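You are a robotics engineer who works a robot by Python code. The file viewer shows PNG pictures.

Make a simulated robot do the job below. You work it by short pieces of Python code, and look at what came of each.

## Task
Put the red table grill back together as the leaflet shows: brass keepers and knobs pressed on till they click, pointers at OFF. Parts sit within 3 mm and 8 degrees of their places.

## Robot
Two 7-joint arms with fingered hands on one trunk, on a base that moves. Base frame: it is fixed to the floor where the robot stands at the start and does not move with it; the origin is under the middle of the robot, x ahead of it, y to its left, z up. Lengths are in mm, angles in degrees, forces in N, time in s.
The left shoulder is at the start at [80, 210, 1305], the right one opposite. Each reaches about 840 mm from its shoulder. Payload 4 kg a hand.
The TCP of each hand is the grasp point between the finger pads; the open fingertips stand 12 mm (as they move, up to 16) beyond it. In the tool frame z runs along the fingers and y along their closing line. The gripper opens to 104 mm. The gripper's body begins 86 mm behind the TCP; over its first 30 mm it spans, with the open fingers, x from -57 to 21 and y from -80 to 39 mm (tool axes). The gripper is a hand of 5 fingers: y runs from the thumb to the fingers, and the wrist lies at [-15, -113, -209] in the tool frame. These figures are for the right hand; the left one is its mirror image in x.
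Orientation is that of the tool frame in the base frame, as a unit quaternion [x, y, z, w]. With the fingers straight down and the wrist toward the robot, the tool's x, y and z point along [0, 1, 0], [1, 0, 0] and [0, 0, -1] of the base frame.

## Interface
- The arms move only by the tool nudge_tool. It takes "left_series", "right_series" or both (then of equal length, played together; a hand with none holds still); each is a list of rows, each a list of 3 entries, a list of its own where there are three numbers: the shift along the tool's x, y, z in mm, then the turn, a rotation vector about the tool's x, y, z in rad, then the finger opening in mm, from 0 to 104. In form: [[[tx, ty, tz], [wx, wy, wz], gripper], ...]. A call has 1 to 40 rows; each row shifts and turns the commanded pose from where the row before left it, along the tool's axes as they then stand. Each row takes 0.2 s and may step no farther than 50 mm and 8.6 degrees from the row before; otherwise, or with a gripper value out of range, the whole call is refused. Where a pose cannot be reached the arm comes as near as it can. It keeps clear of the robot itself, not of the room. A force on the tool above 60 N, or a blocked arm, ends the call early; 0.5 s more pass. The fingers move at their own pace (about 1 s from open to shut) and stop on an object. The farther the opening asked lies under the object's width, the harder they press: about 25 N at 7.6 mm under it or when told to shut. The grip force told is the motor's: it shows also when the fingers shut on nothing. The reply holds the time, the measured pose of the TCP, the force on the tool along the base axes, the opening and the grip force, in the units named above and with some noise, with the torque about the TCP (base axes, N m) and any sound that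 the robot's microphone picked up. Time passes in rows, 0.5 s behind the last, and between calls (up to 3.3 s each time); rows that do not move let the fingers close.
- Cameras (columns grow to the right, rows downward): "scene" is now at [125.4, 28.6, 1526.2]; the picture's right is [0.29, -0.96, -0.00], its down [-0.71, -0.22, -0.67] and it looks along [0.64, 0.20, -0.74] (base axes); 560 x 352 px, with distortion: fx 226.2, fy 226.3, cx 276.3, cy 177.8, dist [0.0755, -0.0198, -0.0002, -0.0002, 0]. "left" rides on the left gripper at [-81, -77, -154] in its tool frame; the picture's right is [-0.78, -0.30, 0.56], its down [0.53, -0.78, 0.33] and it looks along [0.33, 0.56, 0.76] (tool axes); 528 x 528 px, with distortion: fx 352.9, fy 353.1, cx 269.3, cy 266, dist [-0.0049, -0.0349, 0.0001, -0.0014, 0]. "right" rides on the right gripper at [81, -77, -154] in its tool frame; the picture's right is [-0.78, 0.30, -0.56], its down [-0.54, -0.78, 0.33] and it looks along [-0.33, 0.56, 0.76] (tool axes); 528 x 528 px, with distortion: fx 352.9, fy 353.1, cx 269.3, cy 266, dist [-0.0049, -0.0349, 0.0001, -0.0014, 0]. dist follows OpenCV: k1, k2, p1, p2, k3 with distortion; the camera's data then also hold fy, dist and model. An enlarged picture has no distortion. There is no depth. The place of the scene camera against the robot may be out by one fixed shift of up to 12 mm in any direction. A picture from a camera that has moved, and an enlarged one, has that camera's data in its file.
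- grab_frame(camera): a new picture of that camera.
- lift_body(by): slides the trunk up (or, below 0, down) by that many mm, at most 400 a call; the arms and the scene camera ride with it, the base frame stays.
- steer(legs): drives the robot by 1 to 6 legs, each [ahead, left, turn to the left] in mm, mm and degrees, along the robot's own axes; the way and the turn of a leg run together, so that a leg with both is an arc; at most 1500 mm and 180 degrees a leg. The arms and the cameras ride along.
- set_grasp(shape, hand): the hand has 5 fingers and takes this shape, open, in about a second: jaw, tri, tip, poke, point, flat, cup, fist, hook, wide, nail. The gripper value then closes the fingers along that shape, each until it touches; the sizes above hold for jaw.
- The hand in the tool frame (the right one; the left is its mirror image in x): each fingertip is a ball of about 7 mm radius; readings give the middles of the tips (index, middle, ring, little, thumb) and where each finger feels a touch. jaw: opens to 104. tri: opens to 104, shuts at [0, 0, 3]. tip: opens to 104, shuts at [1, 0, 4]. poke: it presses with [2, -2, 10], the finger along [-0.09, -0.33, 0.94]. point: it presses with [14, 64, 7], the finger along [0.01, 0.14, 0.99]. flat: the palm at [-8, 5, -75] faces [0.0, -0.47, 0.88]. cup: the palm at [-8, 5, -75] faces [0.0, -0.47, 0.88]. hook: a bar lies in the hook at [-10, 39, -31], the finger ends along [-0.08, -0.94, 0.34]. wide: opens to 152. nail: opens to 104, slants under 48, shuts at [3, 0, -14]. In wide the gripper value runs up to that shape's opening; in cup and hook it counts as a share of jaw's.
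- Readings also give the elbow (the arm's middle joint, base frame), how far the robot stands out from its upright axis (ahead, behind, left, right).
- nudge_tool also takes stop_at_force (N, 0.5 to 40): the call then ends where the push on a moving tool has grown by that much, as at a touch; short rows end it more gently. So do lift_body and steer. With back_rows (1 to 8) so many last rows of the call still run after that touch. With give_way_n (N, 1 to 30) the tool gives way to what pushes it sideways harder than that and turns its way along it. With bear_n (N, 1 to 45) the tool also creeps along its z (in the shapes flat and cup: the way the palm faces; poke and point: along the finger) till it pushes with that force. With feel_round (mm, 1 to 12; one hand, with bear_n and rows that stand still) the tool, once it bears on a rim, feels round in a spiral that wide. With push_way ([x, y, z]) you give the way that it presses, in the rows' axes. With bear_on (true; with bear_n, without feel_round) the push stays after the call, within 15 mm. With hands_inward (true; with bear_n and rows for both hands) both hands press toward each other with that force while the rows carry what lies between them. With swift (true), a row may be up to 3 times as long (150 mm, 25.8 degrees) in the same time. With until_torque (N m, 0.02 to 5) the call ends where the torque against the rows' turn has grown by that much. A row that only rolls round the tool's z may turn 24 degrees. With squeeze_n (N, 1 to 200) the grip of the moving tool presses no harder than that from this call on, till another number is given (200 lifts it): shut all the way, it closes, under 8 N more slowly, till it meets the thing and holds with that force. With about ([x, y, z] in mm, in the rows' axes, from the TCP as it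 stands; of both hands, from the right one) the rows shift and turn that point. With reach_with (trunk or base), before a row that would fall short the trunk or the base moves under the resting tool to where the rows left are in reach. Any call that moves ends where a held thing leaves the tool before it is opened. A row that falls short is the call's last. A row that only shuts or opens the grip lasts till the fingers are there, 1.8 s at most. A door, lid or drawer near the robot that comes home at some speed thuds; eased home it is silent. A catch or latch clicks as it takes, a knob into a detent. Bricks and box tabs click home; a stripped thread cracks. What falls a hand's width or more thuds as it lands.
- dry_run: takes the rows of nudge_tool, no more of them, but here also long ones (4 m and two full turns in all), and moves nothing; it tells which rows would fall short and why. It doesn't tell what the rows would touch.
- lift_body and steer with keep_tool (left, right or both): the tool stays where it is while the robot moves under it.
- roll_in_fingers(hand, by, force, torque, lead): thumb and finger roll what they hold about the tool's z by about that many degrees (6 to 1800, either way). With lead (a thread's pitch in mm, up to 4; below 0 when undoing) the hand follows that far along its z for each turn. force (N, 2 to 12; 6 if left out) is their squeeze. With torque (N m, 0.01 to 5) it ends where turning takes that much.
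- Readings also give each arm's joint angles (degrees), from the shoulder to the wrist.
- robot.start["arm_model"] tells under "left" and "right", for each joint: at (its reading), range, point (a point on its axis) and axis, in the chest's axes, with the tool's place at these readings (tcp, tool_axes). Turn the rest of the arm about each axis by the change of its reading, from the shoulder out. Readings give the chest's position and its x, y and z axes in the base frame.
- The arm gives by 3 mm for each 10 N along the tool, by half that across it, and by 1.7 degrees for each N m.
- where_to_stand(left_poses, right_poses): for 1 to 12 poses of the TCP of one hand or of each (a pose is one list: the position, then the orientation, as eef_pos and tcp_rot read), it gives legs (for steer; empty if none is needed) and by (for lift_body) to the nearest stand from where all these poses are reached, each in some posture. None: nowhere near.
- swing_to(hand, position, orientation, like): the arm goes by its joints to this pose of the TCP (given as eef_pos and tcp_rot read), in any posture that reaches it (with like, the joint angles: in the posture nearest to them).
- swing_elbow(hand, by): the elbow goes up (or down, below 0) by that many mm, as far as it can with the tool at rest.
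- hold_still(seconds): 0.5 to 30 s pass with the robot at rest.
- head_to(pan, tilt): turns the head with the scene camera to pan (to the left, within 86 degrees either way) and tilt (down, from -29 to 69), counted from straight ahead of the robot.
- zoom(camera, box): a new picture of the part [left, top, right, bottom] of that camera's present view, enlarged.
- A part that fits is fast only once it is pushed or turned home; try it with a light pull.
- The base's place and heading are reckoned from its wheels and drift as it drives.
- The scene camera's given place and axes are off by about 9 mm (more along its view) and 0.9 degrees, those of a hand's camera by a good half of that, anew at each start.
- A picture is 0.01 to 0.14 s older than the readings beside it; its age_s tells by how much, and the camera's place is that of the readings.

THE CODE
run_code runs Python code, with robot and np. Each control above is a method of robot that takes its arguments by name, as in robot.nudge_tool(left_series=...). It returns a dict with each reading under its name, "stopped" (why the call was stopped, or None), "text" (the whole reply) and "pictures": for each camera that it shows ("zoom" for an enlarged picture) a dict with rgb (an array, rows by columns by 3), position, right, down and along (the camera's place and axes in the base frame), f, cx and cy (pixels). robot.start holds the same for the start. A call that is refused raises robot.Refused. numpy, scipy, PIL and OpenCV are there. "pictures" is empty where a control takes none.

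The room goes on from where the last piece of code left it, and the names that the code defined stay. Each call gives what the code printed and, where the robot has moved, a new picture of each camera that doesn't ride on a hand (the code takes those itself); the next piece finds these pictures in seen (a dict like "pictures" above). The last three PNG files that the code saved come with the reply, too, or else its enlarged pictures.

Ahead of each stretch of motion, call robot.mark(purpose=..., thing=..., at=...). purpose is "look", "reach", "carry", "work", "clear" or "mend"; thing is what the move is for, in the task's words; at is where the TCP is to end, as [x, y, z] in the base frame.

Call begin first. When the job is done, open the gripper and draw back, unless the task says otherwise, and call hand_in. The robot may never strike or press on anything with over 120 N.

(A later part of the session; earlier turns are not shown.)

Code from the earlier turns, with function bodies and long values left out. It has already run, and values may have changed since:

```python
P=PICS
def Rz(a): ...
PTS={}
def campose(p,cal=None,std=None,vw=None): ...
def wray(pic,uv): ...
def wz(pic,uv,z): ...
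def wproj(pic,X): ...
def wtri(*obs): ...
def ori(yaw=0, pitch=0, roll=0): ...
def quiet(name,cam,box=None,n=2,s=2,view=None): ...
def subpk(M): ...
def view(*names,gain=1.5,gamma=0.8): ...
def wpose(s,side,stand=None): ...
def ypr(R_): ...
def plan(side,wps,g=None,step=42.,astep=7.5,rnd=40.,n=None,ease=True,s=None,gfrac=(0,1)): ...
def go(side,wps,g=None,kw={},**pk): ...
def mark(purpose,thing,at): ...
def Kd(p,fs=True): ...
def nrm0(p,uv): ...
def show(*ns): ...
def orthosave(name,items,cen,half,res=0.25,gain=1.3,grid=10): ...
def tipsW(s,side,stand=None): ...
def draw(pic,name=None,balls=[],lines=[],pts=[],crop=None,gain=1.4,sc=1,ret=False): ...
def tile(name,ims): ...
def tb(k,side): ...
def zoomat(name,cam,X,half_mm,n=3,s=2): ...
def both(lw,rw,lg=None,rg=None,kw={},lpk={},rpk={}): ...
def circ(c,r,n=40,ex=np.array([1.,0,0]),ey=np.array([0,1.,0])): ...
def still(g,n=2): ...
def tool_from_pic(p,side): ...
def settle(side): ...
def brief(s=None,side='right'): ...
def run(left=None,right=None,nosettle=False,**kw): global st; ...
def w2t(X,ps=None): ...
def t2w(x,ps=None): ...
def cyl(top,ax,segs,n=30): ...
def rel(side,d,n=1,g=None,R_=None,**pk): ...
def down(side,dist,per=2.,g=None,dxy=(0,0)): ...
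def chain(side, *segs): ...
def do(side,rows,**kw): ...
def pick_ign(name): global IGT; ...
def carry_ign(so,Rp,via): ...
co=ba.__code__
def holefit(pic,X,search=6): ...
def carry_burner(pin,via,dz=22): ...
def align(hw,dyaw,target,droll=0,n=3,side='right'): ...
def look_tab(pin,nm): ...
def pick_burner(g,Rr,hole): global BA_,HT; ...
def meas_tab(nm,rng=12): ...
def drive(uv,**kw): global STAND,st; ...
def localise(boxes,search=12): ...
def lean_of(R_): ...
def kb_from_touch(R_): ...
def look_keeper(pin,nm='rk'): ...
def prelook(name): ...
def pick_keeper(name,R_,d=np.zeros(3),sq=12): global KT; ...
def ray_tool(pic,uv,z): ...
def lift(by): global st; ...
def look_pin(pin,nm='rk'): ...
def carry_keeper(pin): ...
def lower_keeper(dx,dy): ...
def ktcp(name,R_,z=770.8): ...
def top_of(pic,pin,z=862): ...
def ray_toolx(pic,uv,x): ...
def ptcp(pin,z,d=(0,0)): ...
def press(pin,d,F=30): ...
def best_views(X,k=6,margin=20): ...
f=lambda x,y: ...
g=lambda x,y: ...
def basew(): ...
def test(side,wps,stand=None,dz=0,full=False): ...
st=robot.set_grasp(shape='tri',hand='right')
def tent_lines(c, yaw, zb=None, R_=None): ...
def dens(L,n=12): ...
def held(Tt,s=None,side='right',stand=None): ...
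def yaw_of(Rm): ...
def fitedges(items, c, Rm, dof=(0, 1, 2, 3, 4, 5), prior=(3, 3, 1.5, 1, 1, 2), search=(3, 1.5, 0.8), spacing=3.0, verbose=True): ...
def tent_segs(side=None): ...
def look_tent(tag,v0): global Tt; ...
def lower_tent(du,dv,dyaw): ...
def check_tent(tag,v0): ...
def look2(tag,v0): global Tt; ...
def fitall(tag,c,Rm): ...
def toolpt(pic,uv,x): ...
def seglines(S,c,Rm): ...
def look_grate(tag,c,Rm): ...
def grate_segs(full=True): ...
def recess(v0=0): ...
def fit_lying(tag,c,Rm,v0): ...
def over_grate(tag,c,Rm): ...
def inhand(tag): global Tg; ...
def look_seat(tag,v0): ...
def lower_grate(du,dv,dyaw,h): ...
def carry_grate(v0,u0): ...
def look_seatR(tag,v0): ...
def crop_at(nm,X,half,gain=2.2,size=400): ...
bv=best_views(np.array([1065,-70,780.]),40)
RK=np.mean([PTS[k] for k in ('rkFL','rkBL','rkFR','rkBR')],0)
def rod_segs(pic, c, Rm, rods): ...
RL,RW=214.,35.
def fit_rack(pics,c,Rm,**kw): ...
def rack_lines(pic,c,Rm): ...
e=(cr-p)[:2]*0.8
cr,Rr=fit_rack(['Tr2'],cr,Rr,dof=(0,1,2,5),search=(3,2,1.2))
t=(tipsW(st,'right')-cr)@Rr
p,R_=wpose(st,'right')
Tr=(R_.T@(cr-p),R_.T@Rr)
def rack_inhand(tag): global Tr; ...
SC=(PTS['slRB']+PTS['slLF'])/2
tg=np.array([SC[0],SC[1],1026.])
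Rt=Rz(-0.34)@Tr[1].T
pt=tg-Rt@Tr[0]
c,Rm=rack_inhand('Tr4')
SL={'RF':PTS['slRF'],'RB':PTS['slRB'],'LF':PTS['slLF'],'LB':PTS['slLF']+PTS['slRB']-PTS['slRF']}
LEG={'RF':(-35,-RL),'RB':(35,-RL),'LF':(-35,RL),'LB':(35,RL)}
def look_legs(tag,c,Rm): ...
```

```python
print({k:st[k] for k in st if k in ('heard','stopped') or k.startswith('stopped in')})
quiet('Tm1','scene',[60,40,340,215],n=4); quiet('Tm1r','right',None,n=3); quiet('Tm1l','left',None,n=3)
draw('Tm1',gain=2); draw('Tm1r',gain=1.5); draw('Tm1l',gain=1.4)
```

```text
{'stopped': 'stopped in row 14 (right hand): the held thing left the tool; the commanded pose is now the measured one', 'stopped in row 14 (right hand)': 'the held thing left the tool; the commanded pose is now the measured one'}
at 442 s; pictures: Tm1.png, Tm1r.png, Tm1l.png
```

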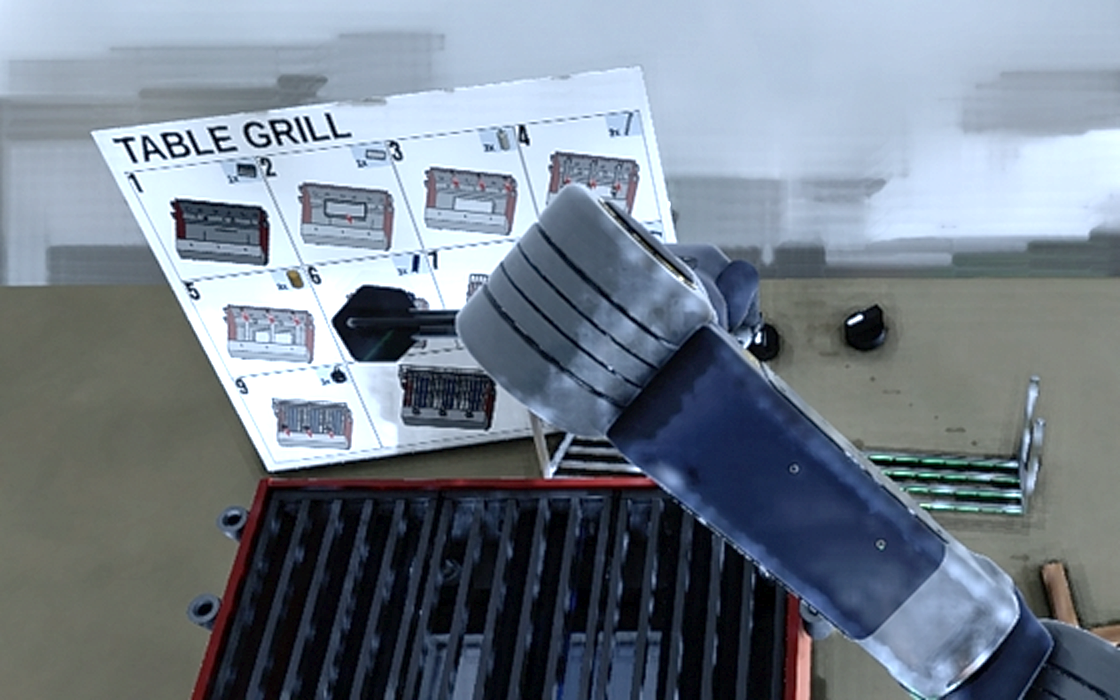

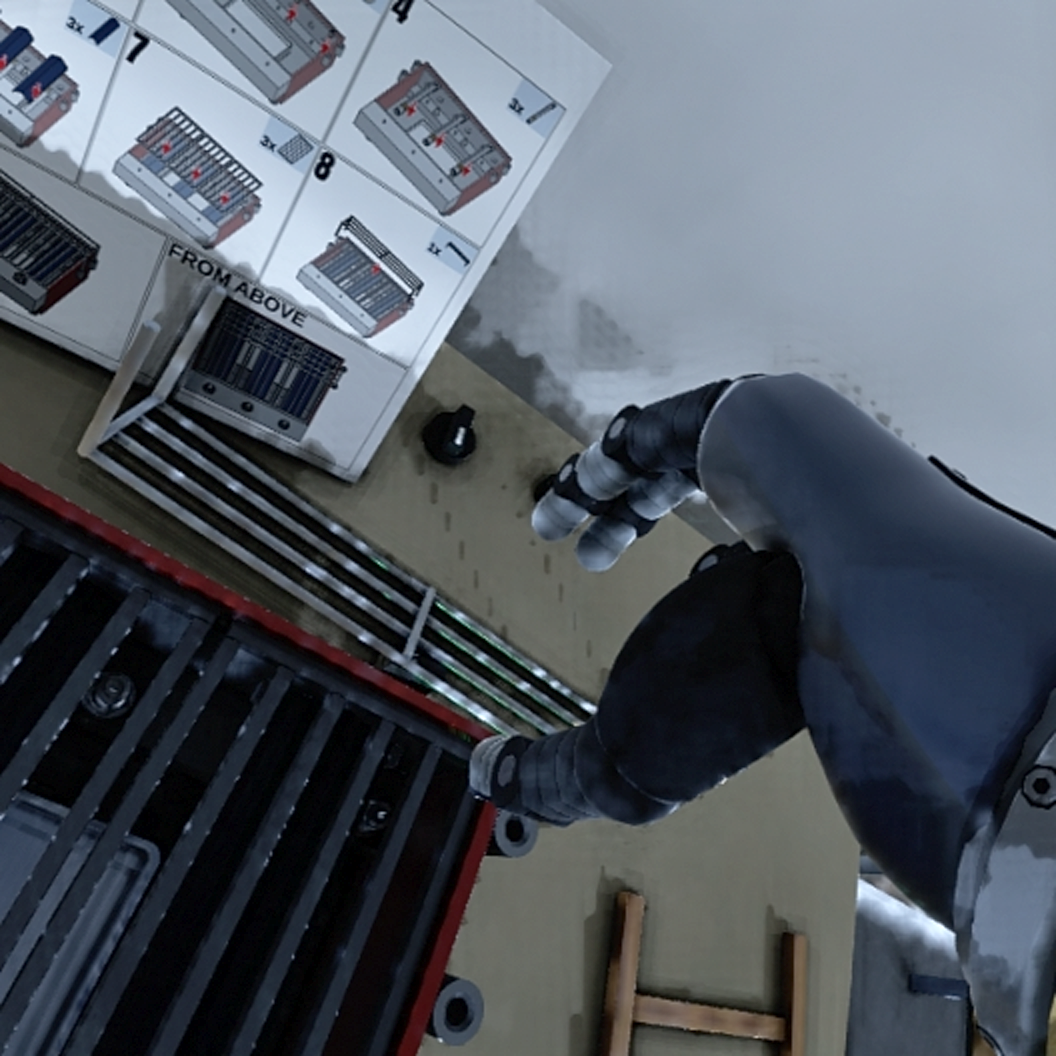

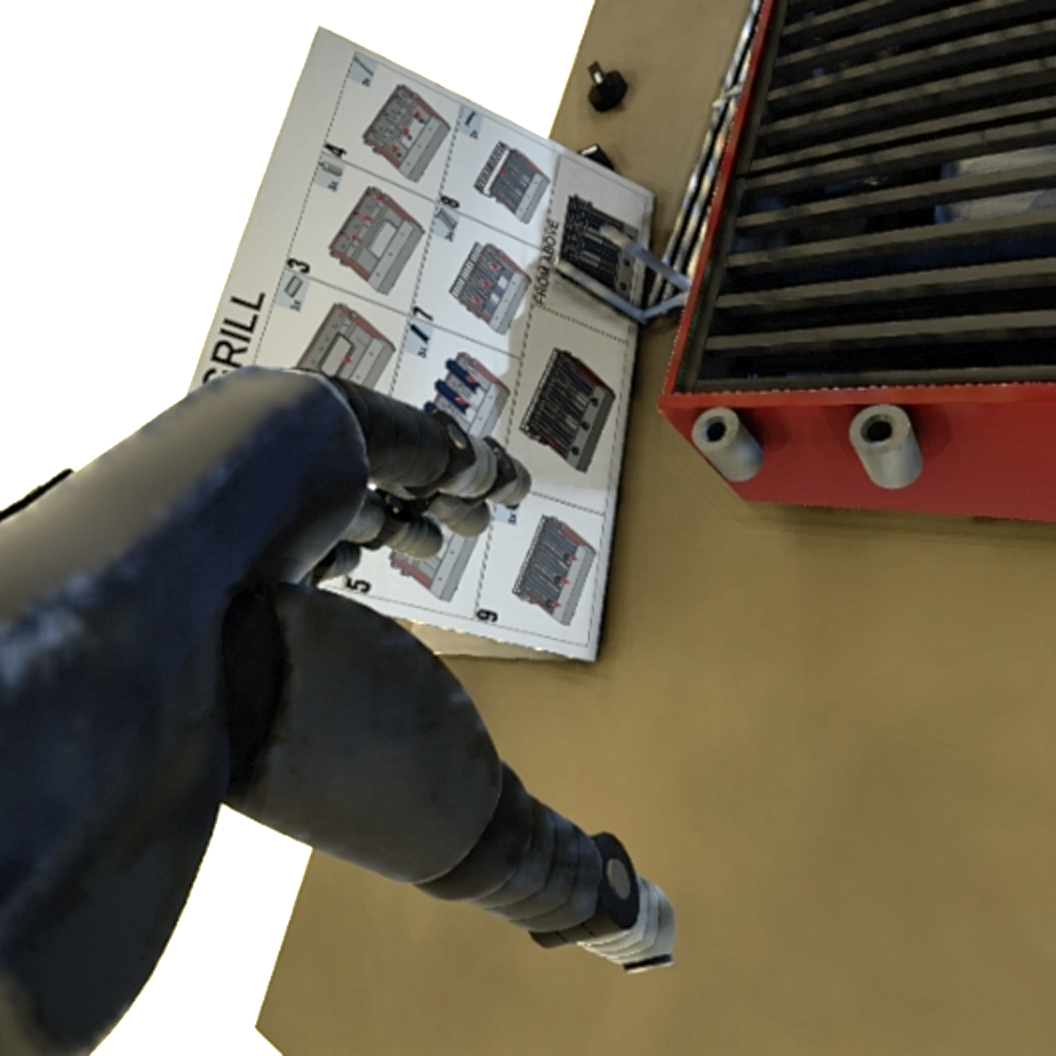

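```python
zoomat('Tm2','scene',np.array([1100,-290,800.]),70,n=5); zoomat('Tm3','right',np.array([1080,130,810.]),80,n=4); zoomat('Tm4','right',np.array([1060,-60,790.]),70,n=4); zoomat('Tm5','scene',np.array([1080,130,810.]),70,n=5)
tile('a',[draw(k,ret=True,sc=0.75,gain=2.5) for k in ('Tm2','Tm5')]); draw('Tm3',gain=2); draw('Tm4',gain=3)
```

```text
at 442 s; pictures: a.png, Tm3.png, Tm4.png
```

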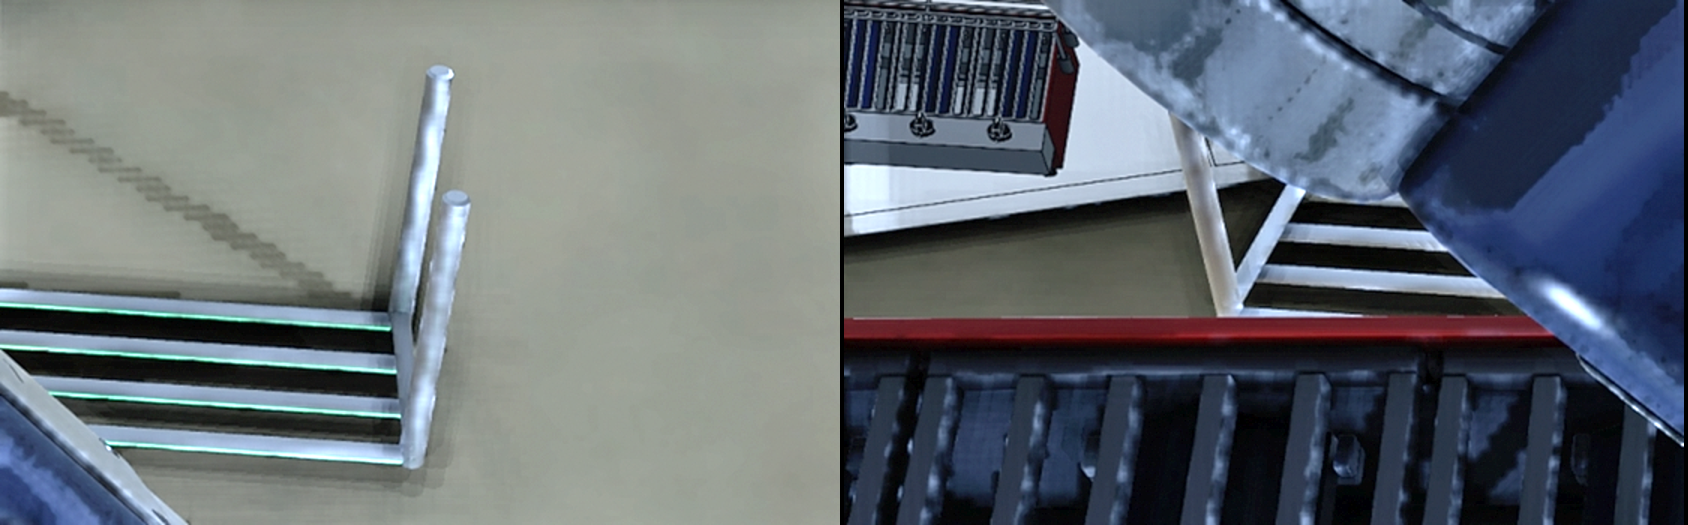

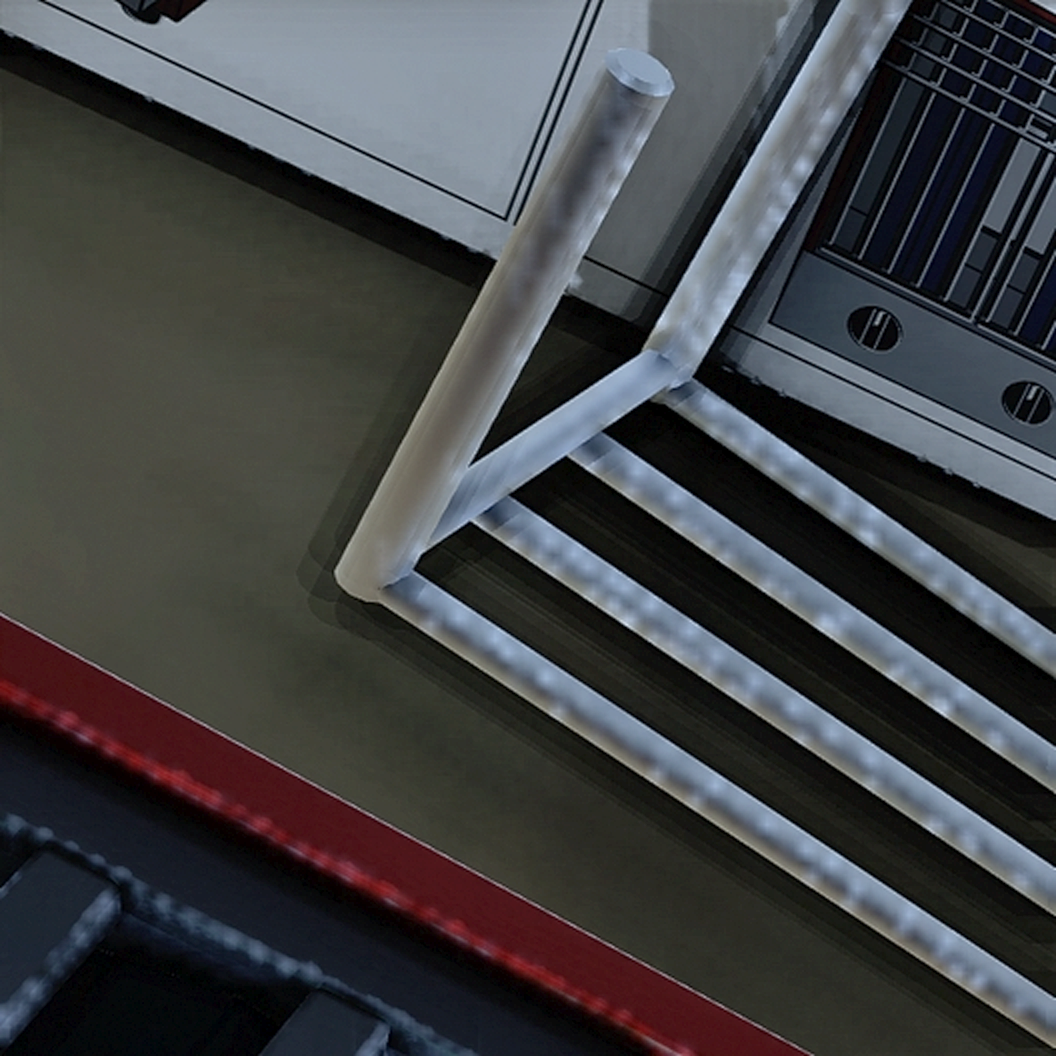

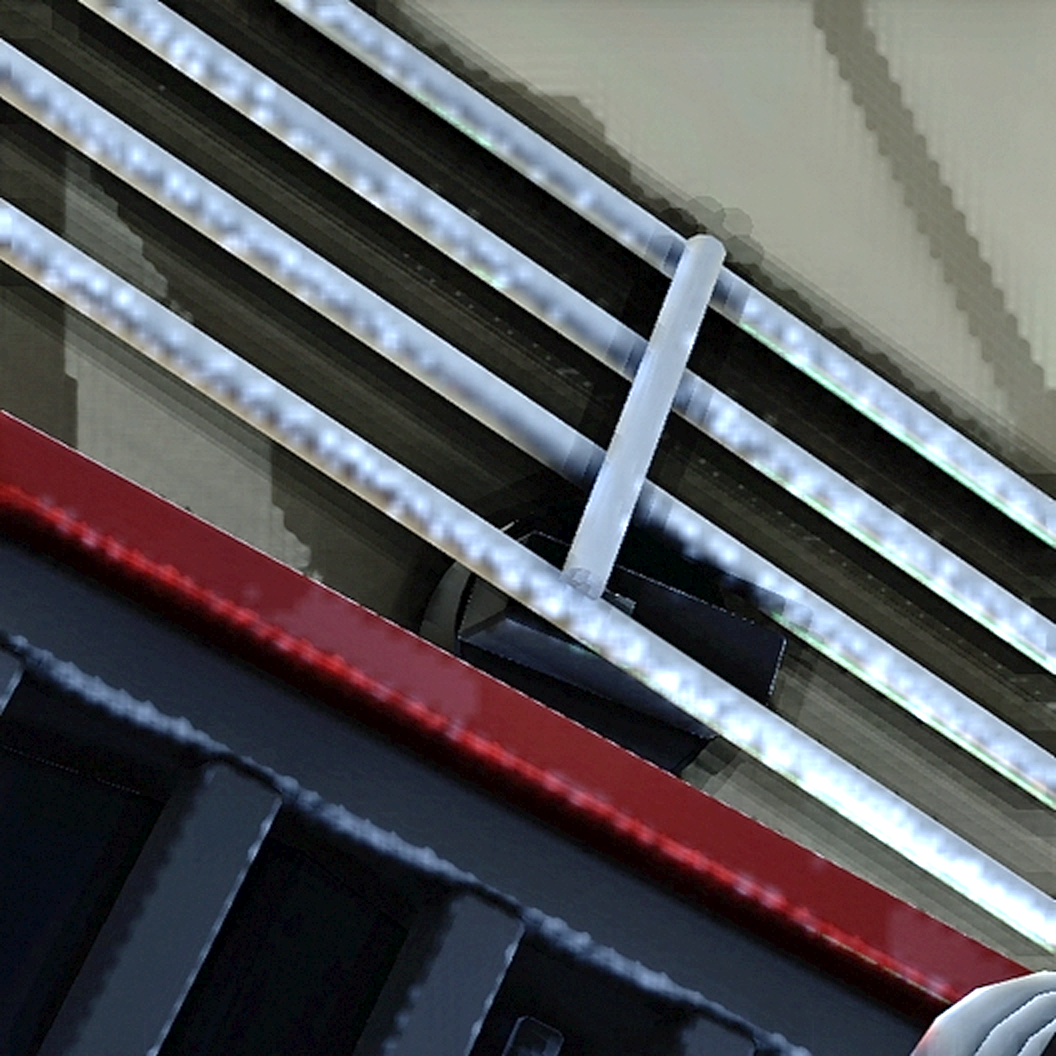

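```python
f=lambda x,y:(x/0.75,y/0.75)
bR=wz('Tm2',f(402,318),764); fR=wz('Tm2',f(412,462),798); bL=wz('Tm3',(668,392),764); fL=wz('Tm3',(365,585),798); print(bR,fR,bL,fL)
ey=(bL-bR+fL-fR); ey/=np.linalg.norm(ey); ex=(fL-bL+fR-bR); ex-=ey*(ex@ey); ex/=np.linalg.norm(ex); Rr=np.c_[ex,ey,np.cross(ex,ey)]; cr=(bR+fR+bL+fL)/4+2*Rr[:,2]; print(cr,Rr)
cr,Rr=fit_rack(['Tm2','Tm3','Tm4','Tm1l','Tm1r'],cr,Rr,prior=(5,5,5,3,5,3),search=(5,3,2,1.2)); print(cr,Rr)
for k,(x,y) in LEG.items(): print(k,(cr+Rr@[x,y,0]).round(1),(cr+Rr@[x,y,-92]).round(1))
tile('a',[draw(k,lines=rack_lines(k,cr,Rr),ret=True,sc=0.75,gain=2) for k in ('Tm2','Tm3')])
TRn=wtri(('Tm1',(641,67)),('Tm1r',(612,65)),('Tm1l',(321,27))); BRn=wtri(('Tm1r',(354,483)),('Tm1l',(655,192))); BLn=wtri(('Tm1',(268,471)),('Tm1l',(594,661))); print('new TR',TRn,'BR',BRn,'BL',BLn)
print('new TL',wz('Tm1',(91,131),TRn[0][2]))
draw('loc6_0',gain=2); draw('l5_',sc=0.7)
```

```text
[1101.48 -287.06  764.  ] [1031.99 -279.72  798.  ] [1132.12  138.62  764.  ] [1066.44  145.01  798.  ]
[1082.12  -70.72  779.21] [[-0.89  0.08 -0.45]
 [ 0.07  1.    0.03]
 [ 0.45  0.   -0.89]]
fit [-3.9   1.32  9.15 -1.96 -0.18 -1.29] n 2684 med 0.26
[1078.21  -69.41  788.36] [[-0.89  0.1  -0.44]
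 [ 0.1   0.99  0.01]
 [ 0.44 -0.03 -0.9 ]]
RF [1088.3 -285.9  780.1] [1129.  -287.1  862.6]
RB [1025.9 -278.6  811.1] [1066.7 -279.9  893.5]
LF [1130.5  139.8  765.7] [1171.3  138.6  848.1]
LB [1068.2  147.   796.6] [1108.9  145.8  879.1]
new TR (array([1310.39,   32.89, 1022.65]), [1.1, 0.8, 1.5]) BR (array([1157.29,   12.29,  768.71]), [0.1, 0.1]) BL (array([1098.45,  424.63,  765.87]), [0.3, 0.3])
new TL [1250.8   449.5  1022.65]
at 442 s; pictures: a.png, loc6_0.png, l5_.png
```

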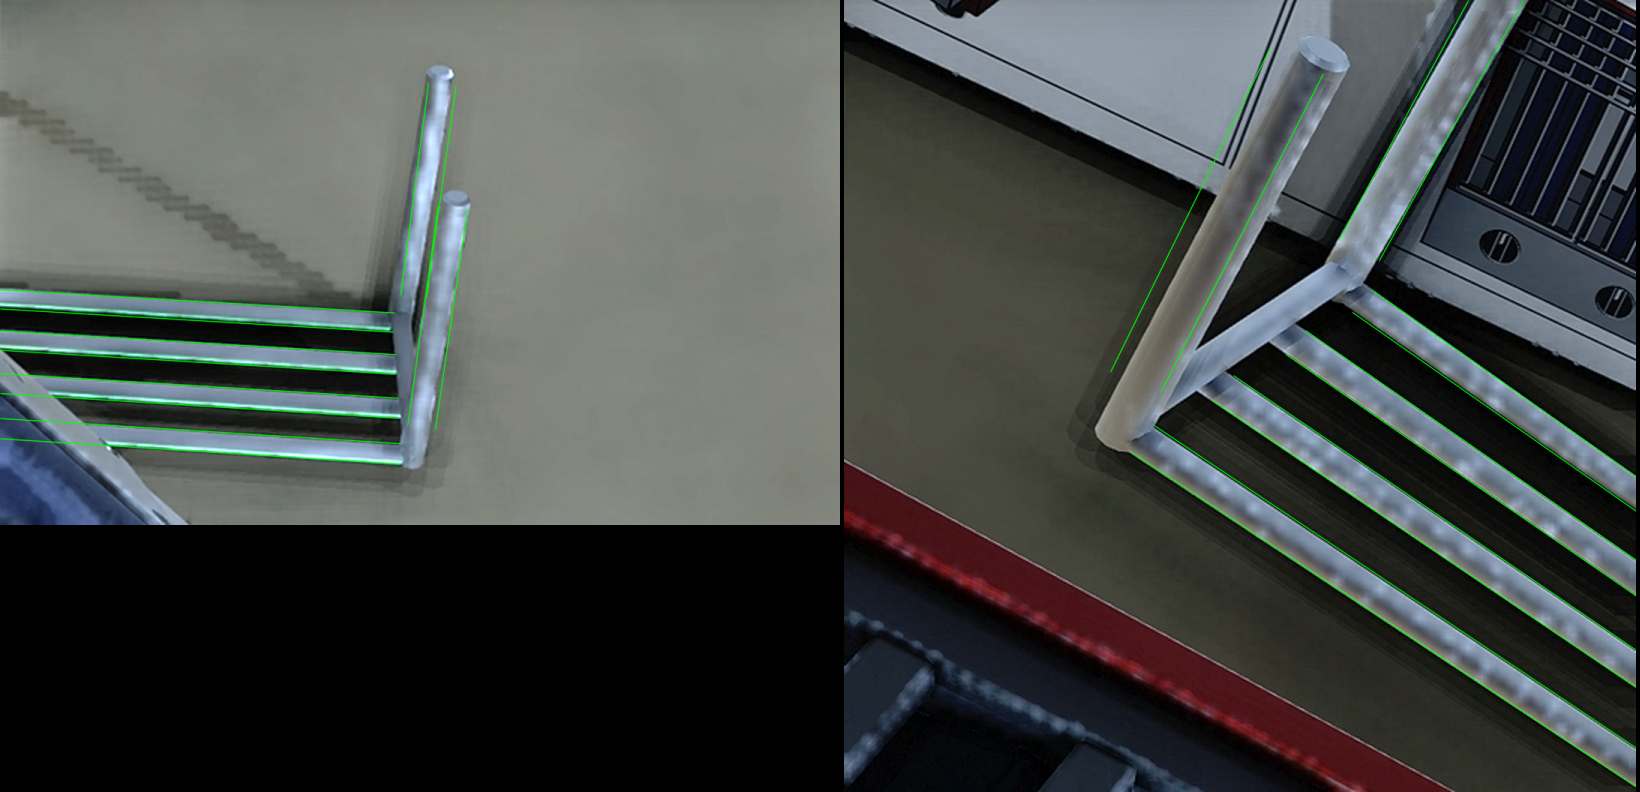

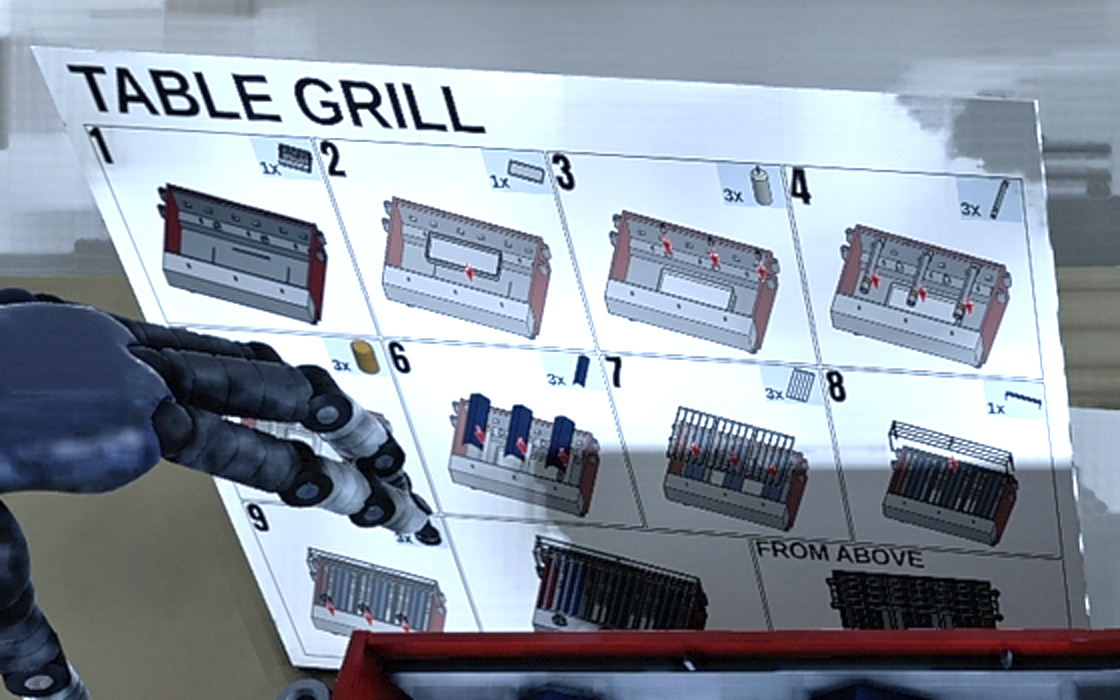

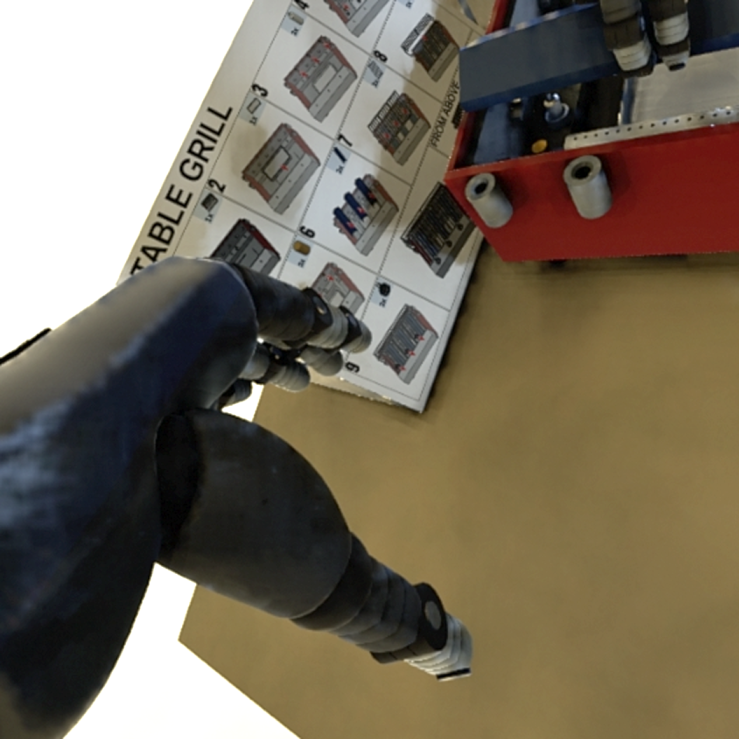

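```python
Lp=np.array([PTS[k] for k in PTS if k.startswith('Lf')]); m=Lp.mean(0); nrm=np.linalg.svd(Lp-m)[2][2]; print(nrm)
def onleaf(pic,uv):
    o,v=wray(pic,uv); return o+v*((m-o)@nrm)/(v@nrm)
TLo,TRo,BLo=onleaf('loc6_0',(32,46)),onleaf('loc6_0',(1037,101)),onleaf('loc6_0',(296,666)); BRo=BLo+TRo-TLo
print('old TL',TLo,'TR',TRo,'BL',BLo,'BR',BRo,onleaf('l5_',(603,589)))
cn=(TRn[0]+BLn[0])/2; co=(TRo+BLo)/2; print('centre moved',cn-co,'yaw old',np.degrees(np.arctan2(*(TLo-TRo)[:2])),'new',np.degrees(np.arctan2(*(BLn[0]-BRn[0])[:2])))
cr,Rr=fit_rack(['Tm2','Tm3','Tm4','Tm1l','Tm1r'],cr+Rr@[0,-3,0],Rr,prior=(5,5,5,3,5,3),search=(2,1.2)); print(cr,Rr)
for k,(x,y) in LEG.items(): print(k,(cr+Rr@[x,y,0]).round(1),(cr+Rr@[x,y,-92]).round(1))
bv=best_views(np.array([1200,20,800.]),30); print([(o[1],o[0],o[3]) for o in bv])
draw('Tk1',gain=2,sc=0.7); draw('l4',gain=1.5); draw('r43',gain=1.5)
```

```text
[ 0.86 -0.08 -0.5 ]
Traceback (most recent call last):
  File "code203", line 4, in <module>
    TLo,TRo,BLo=onleaf('loc6_0',(32,46)),onleaf('loc6_0',(1037,101)),onleaf('loc6_0',(296,666)); BRo=BLo+TRo-TLo
                ~~~~~~^^^^^^^^^^^^^^^^^^
  File "code203", line 3, in onleaf
    o,v=wray(pic,uv); return o+v*((m-o)@nrm)/(v@nrm)
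        ~~~~^^^^^^^^
  File "code15", line 51, in wray
    p=P[pic]; c,Rc=campose(p); v=Rc@np.r_[nrm(p,uv)[0],1]; return c,v/np.linalg.norm(v)
                                          ~~~^^^^^^
TypeError: 'numpy.ndarray' object is not callable
at 442 s; pictures: none, as the robot has not moved
```

```python
import linecache,re
LN=nrm.copy(); LM=m.copy()
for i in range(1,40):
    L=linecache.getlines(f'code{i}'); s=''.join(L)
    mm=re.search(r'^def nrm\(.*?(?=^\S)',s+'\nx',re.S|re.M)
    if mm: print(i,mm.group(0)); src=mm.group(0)
exec(src)
def onleaf(pic,uv):
    o,v=wray(pic,uv); return o+v*((LM-o)@LN)/(v@LN)
TLo,TRo,BLo=onleaf('loc6_0',(32,46)),onleaf('loc6_0',(1037,101)),onleaf('loc6_0',(296,666)); BRo=BLo+TRo-TLo
print('old TL',TLo,'TR',TRo,'BL',BLo,'BR',BRo,onleaf('l5_',(603,589)))
cn=(TRn[0]+BLn[0])/2; co=(TRo+BLo)/2; print('centre moved',cn-co,'yaw old',np.degrees(np.arctan2(*(TLo-TRo)[:2])),'new',np.degrees(np.arctan2(*(BLn[0]-BRn[0])[:2])))
cr,Rr=fit_rack(['Tm2','Tm3','Tm4','Tm1l','Tm1r'],cr+Rr@[0,-3,0],Rr,prior=(5,5,5,3,5,3),search=(2,1.2)); print(cr,Rr)
for k,(x,y) in LEG.items(): print(k,(cr+Rr@[x,y,0]).round(1),(cr+Rr@[x,y,-92]).round(1))
draw('l4',gain=1.5); draw('r43',gain=1.5); draw('r3c',gain=1.5)
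```

```text
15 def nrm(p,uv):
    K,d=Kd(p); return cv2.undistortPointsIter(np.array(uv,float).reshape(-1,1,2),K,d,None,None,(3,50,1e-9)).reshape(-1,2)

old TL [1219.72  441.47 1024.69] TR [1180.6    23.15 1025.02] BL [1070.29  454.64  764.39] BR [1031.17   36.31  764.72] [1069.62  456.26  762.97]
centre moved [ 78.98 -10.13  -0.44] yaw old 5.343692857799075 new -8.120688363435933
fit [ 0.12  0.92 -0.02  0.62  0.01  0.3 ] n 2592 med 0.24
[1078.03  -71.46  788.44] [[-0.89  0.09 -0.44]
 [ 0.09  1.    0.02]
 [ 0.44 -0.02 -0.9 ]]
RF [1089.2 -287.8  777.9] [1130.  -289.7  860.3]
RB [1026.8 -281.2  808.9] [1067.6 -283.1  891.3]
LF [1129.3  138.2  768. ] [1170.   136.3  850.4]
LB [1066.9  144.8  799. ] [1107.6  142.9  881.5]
at 442 s; pictures: l4.png, r43.png, r3c.png
```

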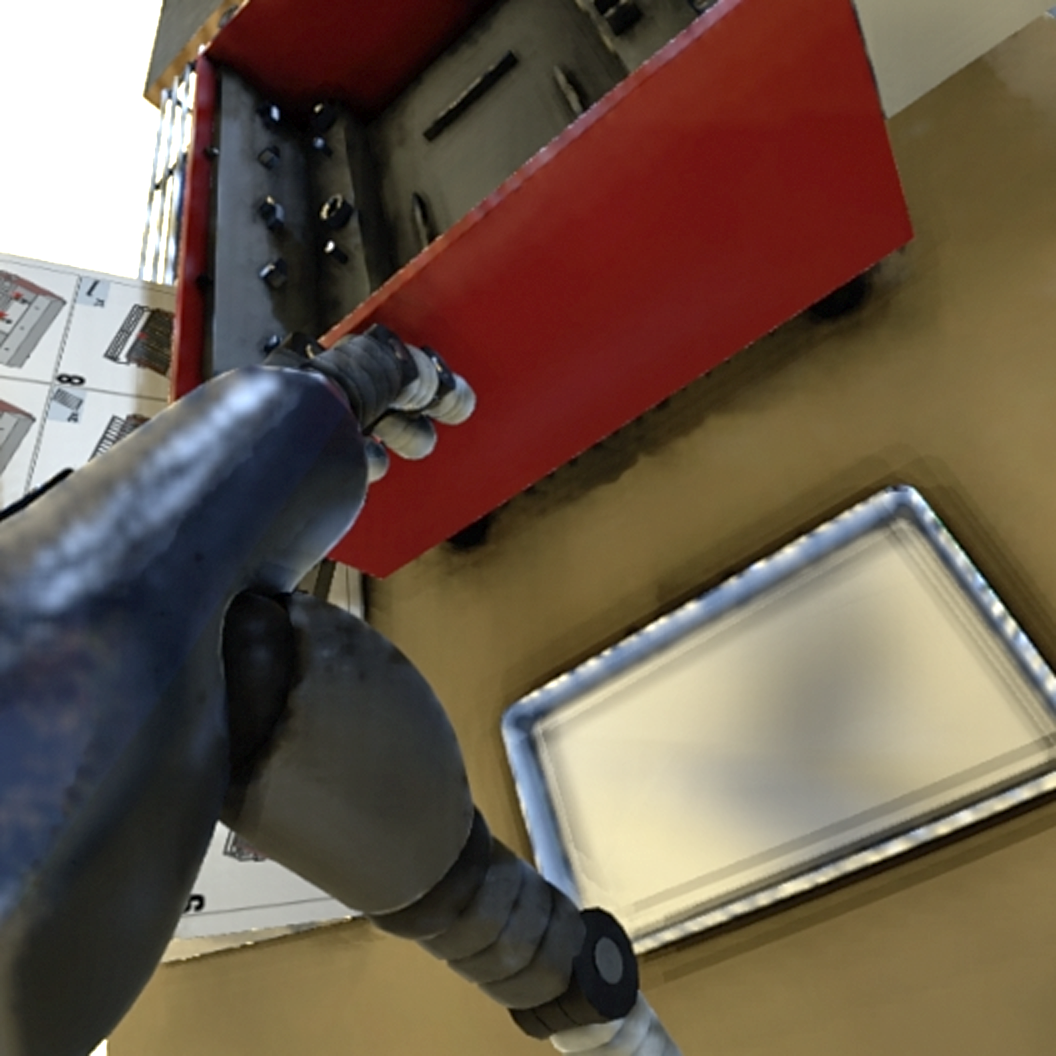

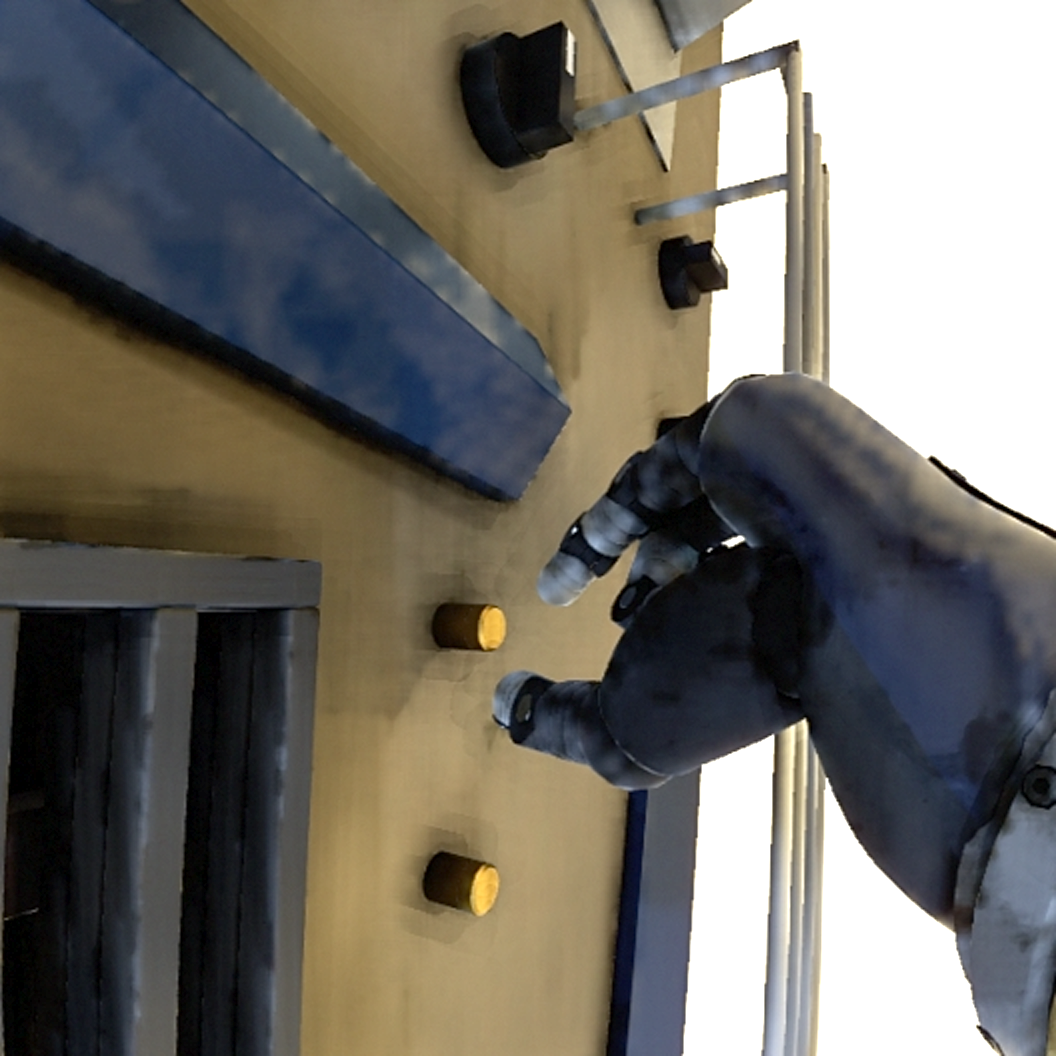

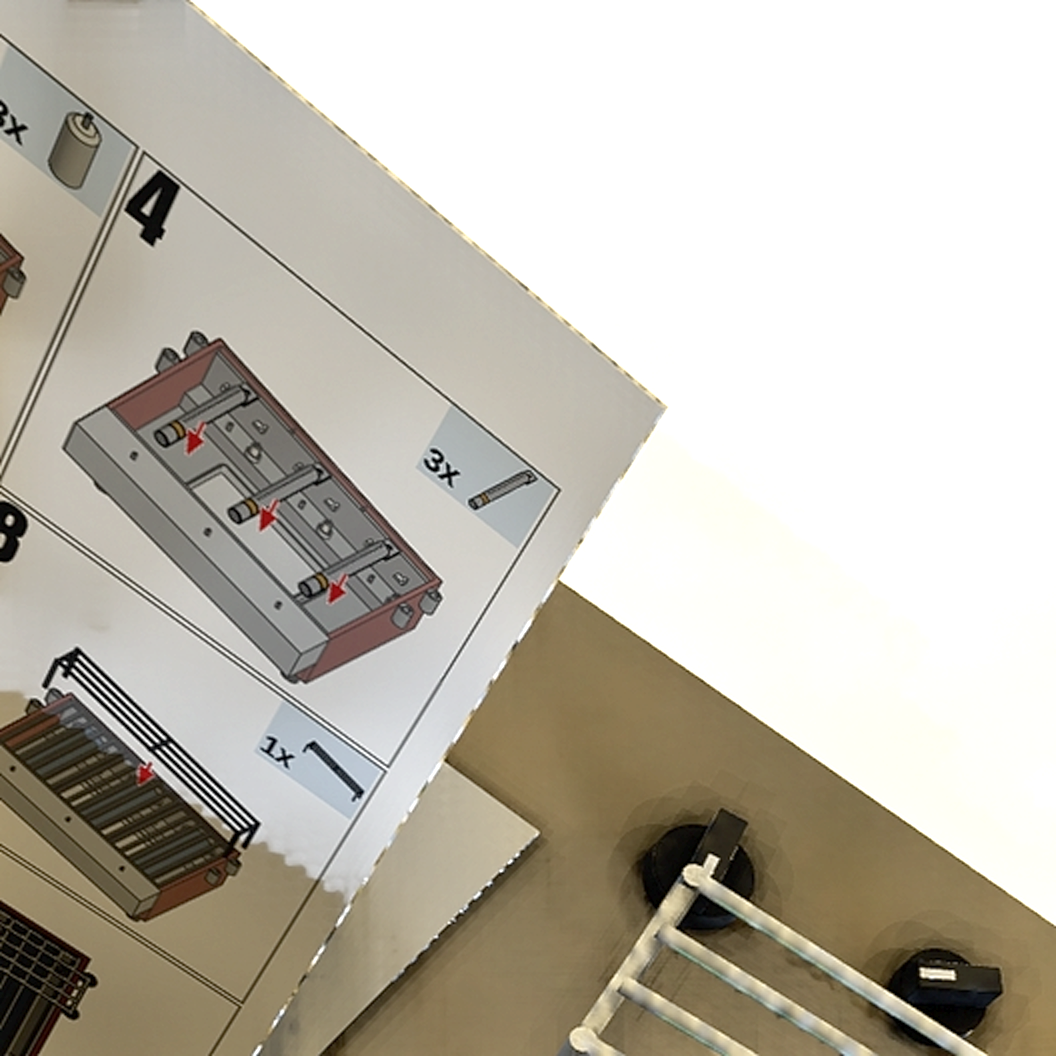

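```python
ROD1=lambda c,Rm,e: c+Rm@np.array([35,e,-2.])
X1=ROD1(cr,Rr,-105); nup=-Rr[:,2]; yawr=np.degrees(np.arctan2(-Rr[0,1],Rr[1,1])); print(X1,nup,yawr)
Rq=ori(yawr,0,0)
tcp1=X1+Rz(yawr)@np.array([-3.5,0,-1.8]); dirn=np.array([0.25,0,0.97])
mark('mend','warming rack',tcp1)
go('right',[((1035,-160,975),Rq),(tcp1+dirn*60,Rq),(tcp1+dirn*24,Rq)],g=13,rnd=30,gfrac=(0,0.7))
quiet('Tm6','right',None,n=3); zoomat('Tm6z','right',X1,50); zoomat('Tm6s','scene',cr+[0,60,0],150,n=4)
cr,Rr=fit_rack(['Tm6','Tm6z'],cr,Rr,prior=(2,2,2,0.5,1,0.5),search=(3,2,1.2)); X1=ROD1(cr,Rr,-105); print(X1, tipsW(st,'right')[[0,1,4]]-X1)
draw('Tm6',lines=rack_lines('Tm6',cr,Rr),balls=tb('Tm6','right'),gain=1.5); draw('Tm6s',gain=2.2)
```

```text
[1037.89 -172.73  808.16] [ 0.44 -0.02  0.9 ] -5.370827948666065
t=444.4 stop= | right W=[1042.2 -174.4  830.6] ypr=[-5.6  0.1 -0. ] F=[-0.1 -0.4  1. ] tq=[0.02 0.04 0.  ] w=10.9 gf=0.2 J=[-28, 10, -7, 83, -24, -65, 45] elb=[ 683. -342. 1005.]
fit [ 7.81  0.98 -9.98  1.25 -1.31  0.47] n 759 med 0.09
[1046.11 -172.47  795.04] [[ 11.17   5.8   30.87]
 [  9.61 -12.03  31.37]
 [-17.38  -0.33  32.61]]
at 444 s; pictures: scene, Tm6.png, Tm6s.png
```

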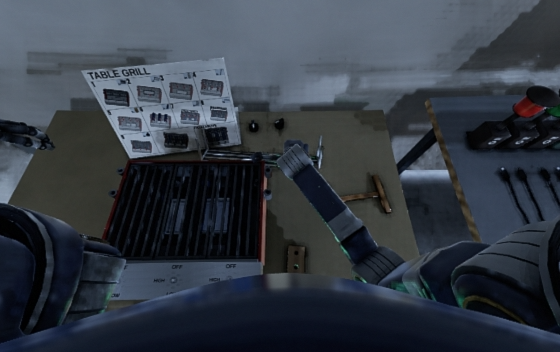

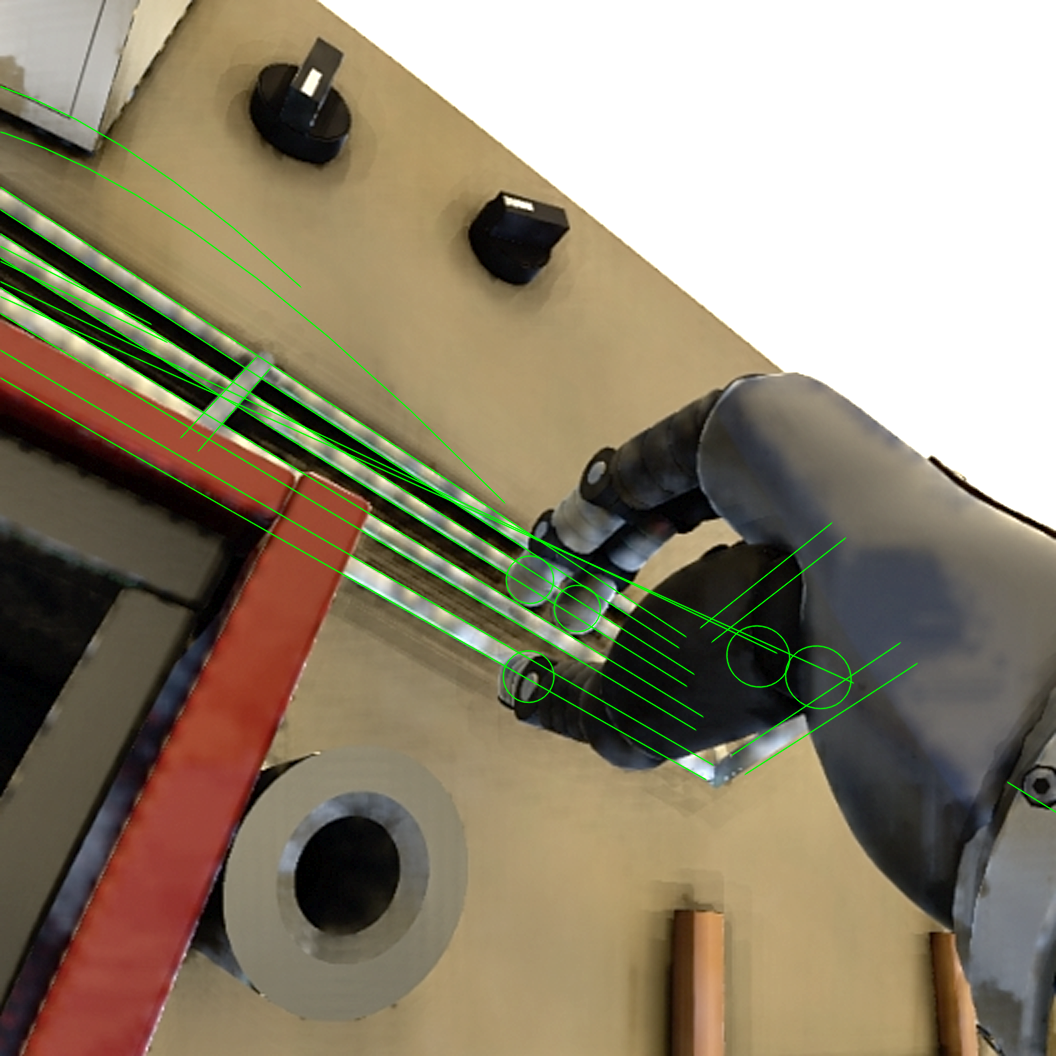

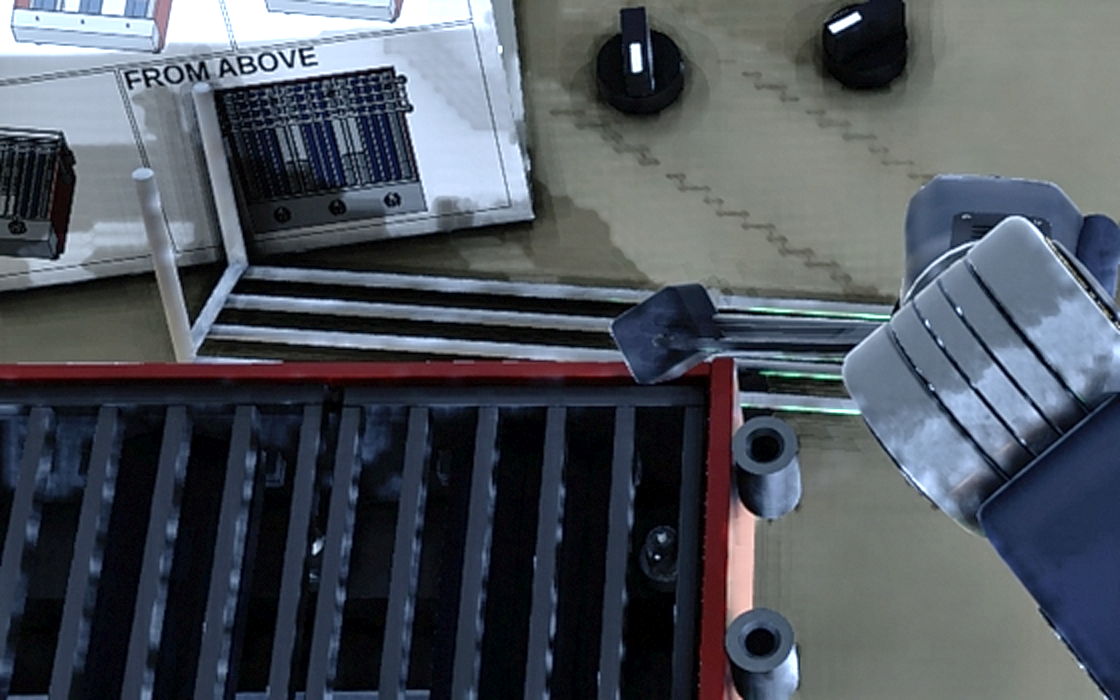

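```python
_wproj=wproj
def wproj(pic,X):
    uv=_wproj(pic,X); c,Rc=campose(P[pic]); cc=(np.atleast_2d(np.array(X,float))-c)@Rc
    bad=(cc[:,2]<5)|(np.hypot(cc[:,0],cc[:,1])>(1.75 if P[pic]['cam']=='scene' else 1.25)*cc[:,2])
    if bad.any():
        w_=cc[bad,:2]/np.linalg.norm(cc[bad,:2],axis=1)[:,None]; K,_=Kd(P[pic]); uv[bad]=K[:2,2]+w_*K[0,0]*3
    return uv
pics=['Tm2','Tm3','Tm4','Tm1r','Tm6','Tm6z','Tm6s']
c_,R_=fit_rack(pics,cr+[-1,0,1.5],Rr,prior=(5,5,5,3,5,3),search=(4,3,2,1.2)); print(c_,R_)
for k,(x,y) in LEG.items(): print(k,(c_+R_@[x,y,-2]).round(1),(c_+R_@[x,y,-92]).round(1))
tile('a',[draw(k,lines=rack_lines(k,c_,R_),ret=True,sc=0.72,gain=2) for k in ('Tm2','Tm3')]); tile('b',[draw(k,lines=rack_lines(k,c_,R_),ret=True,sc=0.72,gain=2) for k in ('Tm4','Tm6z')])
X1=ROD1(c_,R_,-105); print(X1, tipsW(st,'right')[[0,1,4]]-X1)
```

```text
fit [-11.19  -2.33  17.96   0.31   2.16   0.18] n 3234 med 0.25
[1073.64  -72.81  797.92] [[-0.89  0.08 -0.46]
 [ 0.07  1.    0.04]
 [ 0.46  0.   -0.89]]
RF [1087.9 -288.7  783. ] [1129.  -292.3  863. ]
RB [1025.9 -283.6  815.1] [1067.  -287.3  895.1]
LF [1123.2  137.9  784.3] [1164.4  134.2  864.3]
LB [1061.2  142.9  816.4] [1102.4  139.2  896.4]
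[1034.88 -175.01  815.42] [[22.41  8.34 10.49]
 [20.85 -9.49 10.99]
 [-6.14  2.21 12.23]]
at 444 s; pictures: a.png, b.png
```

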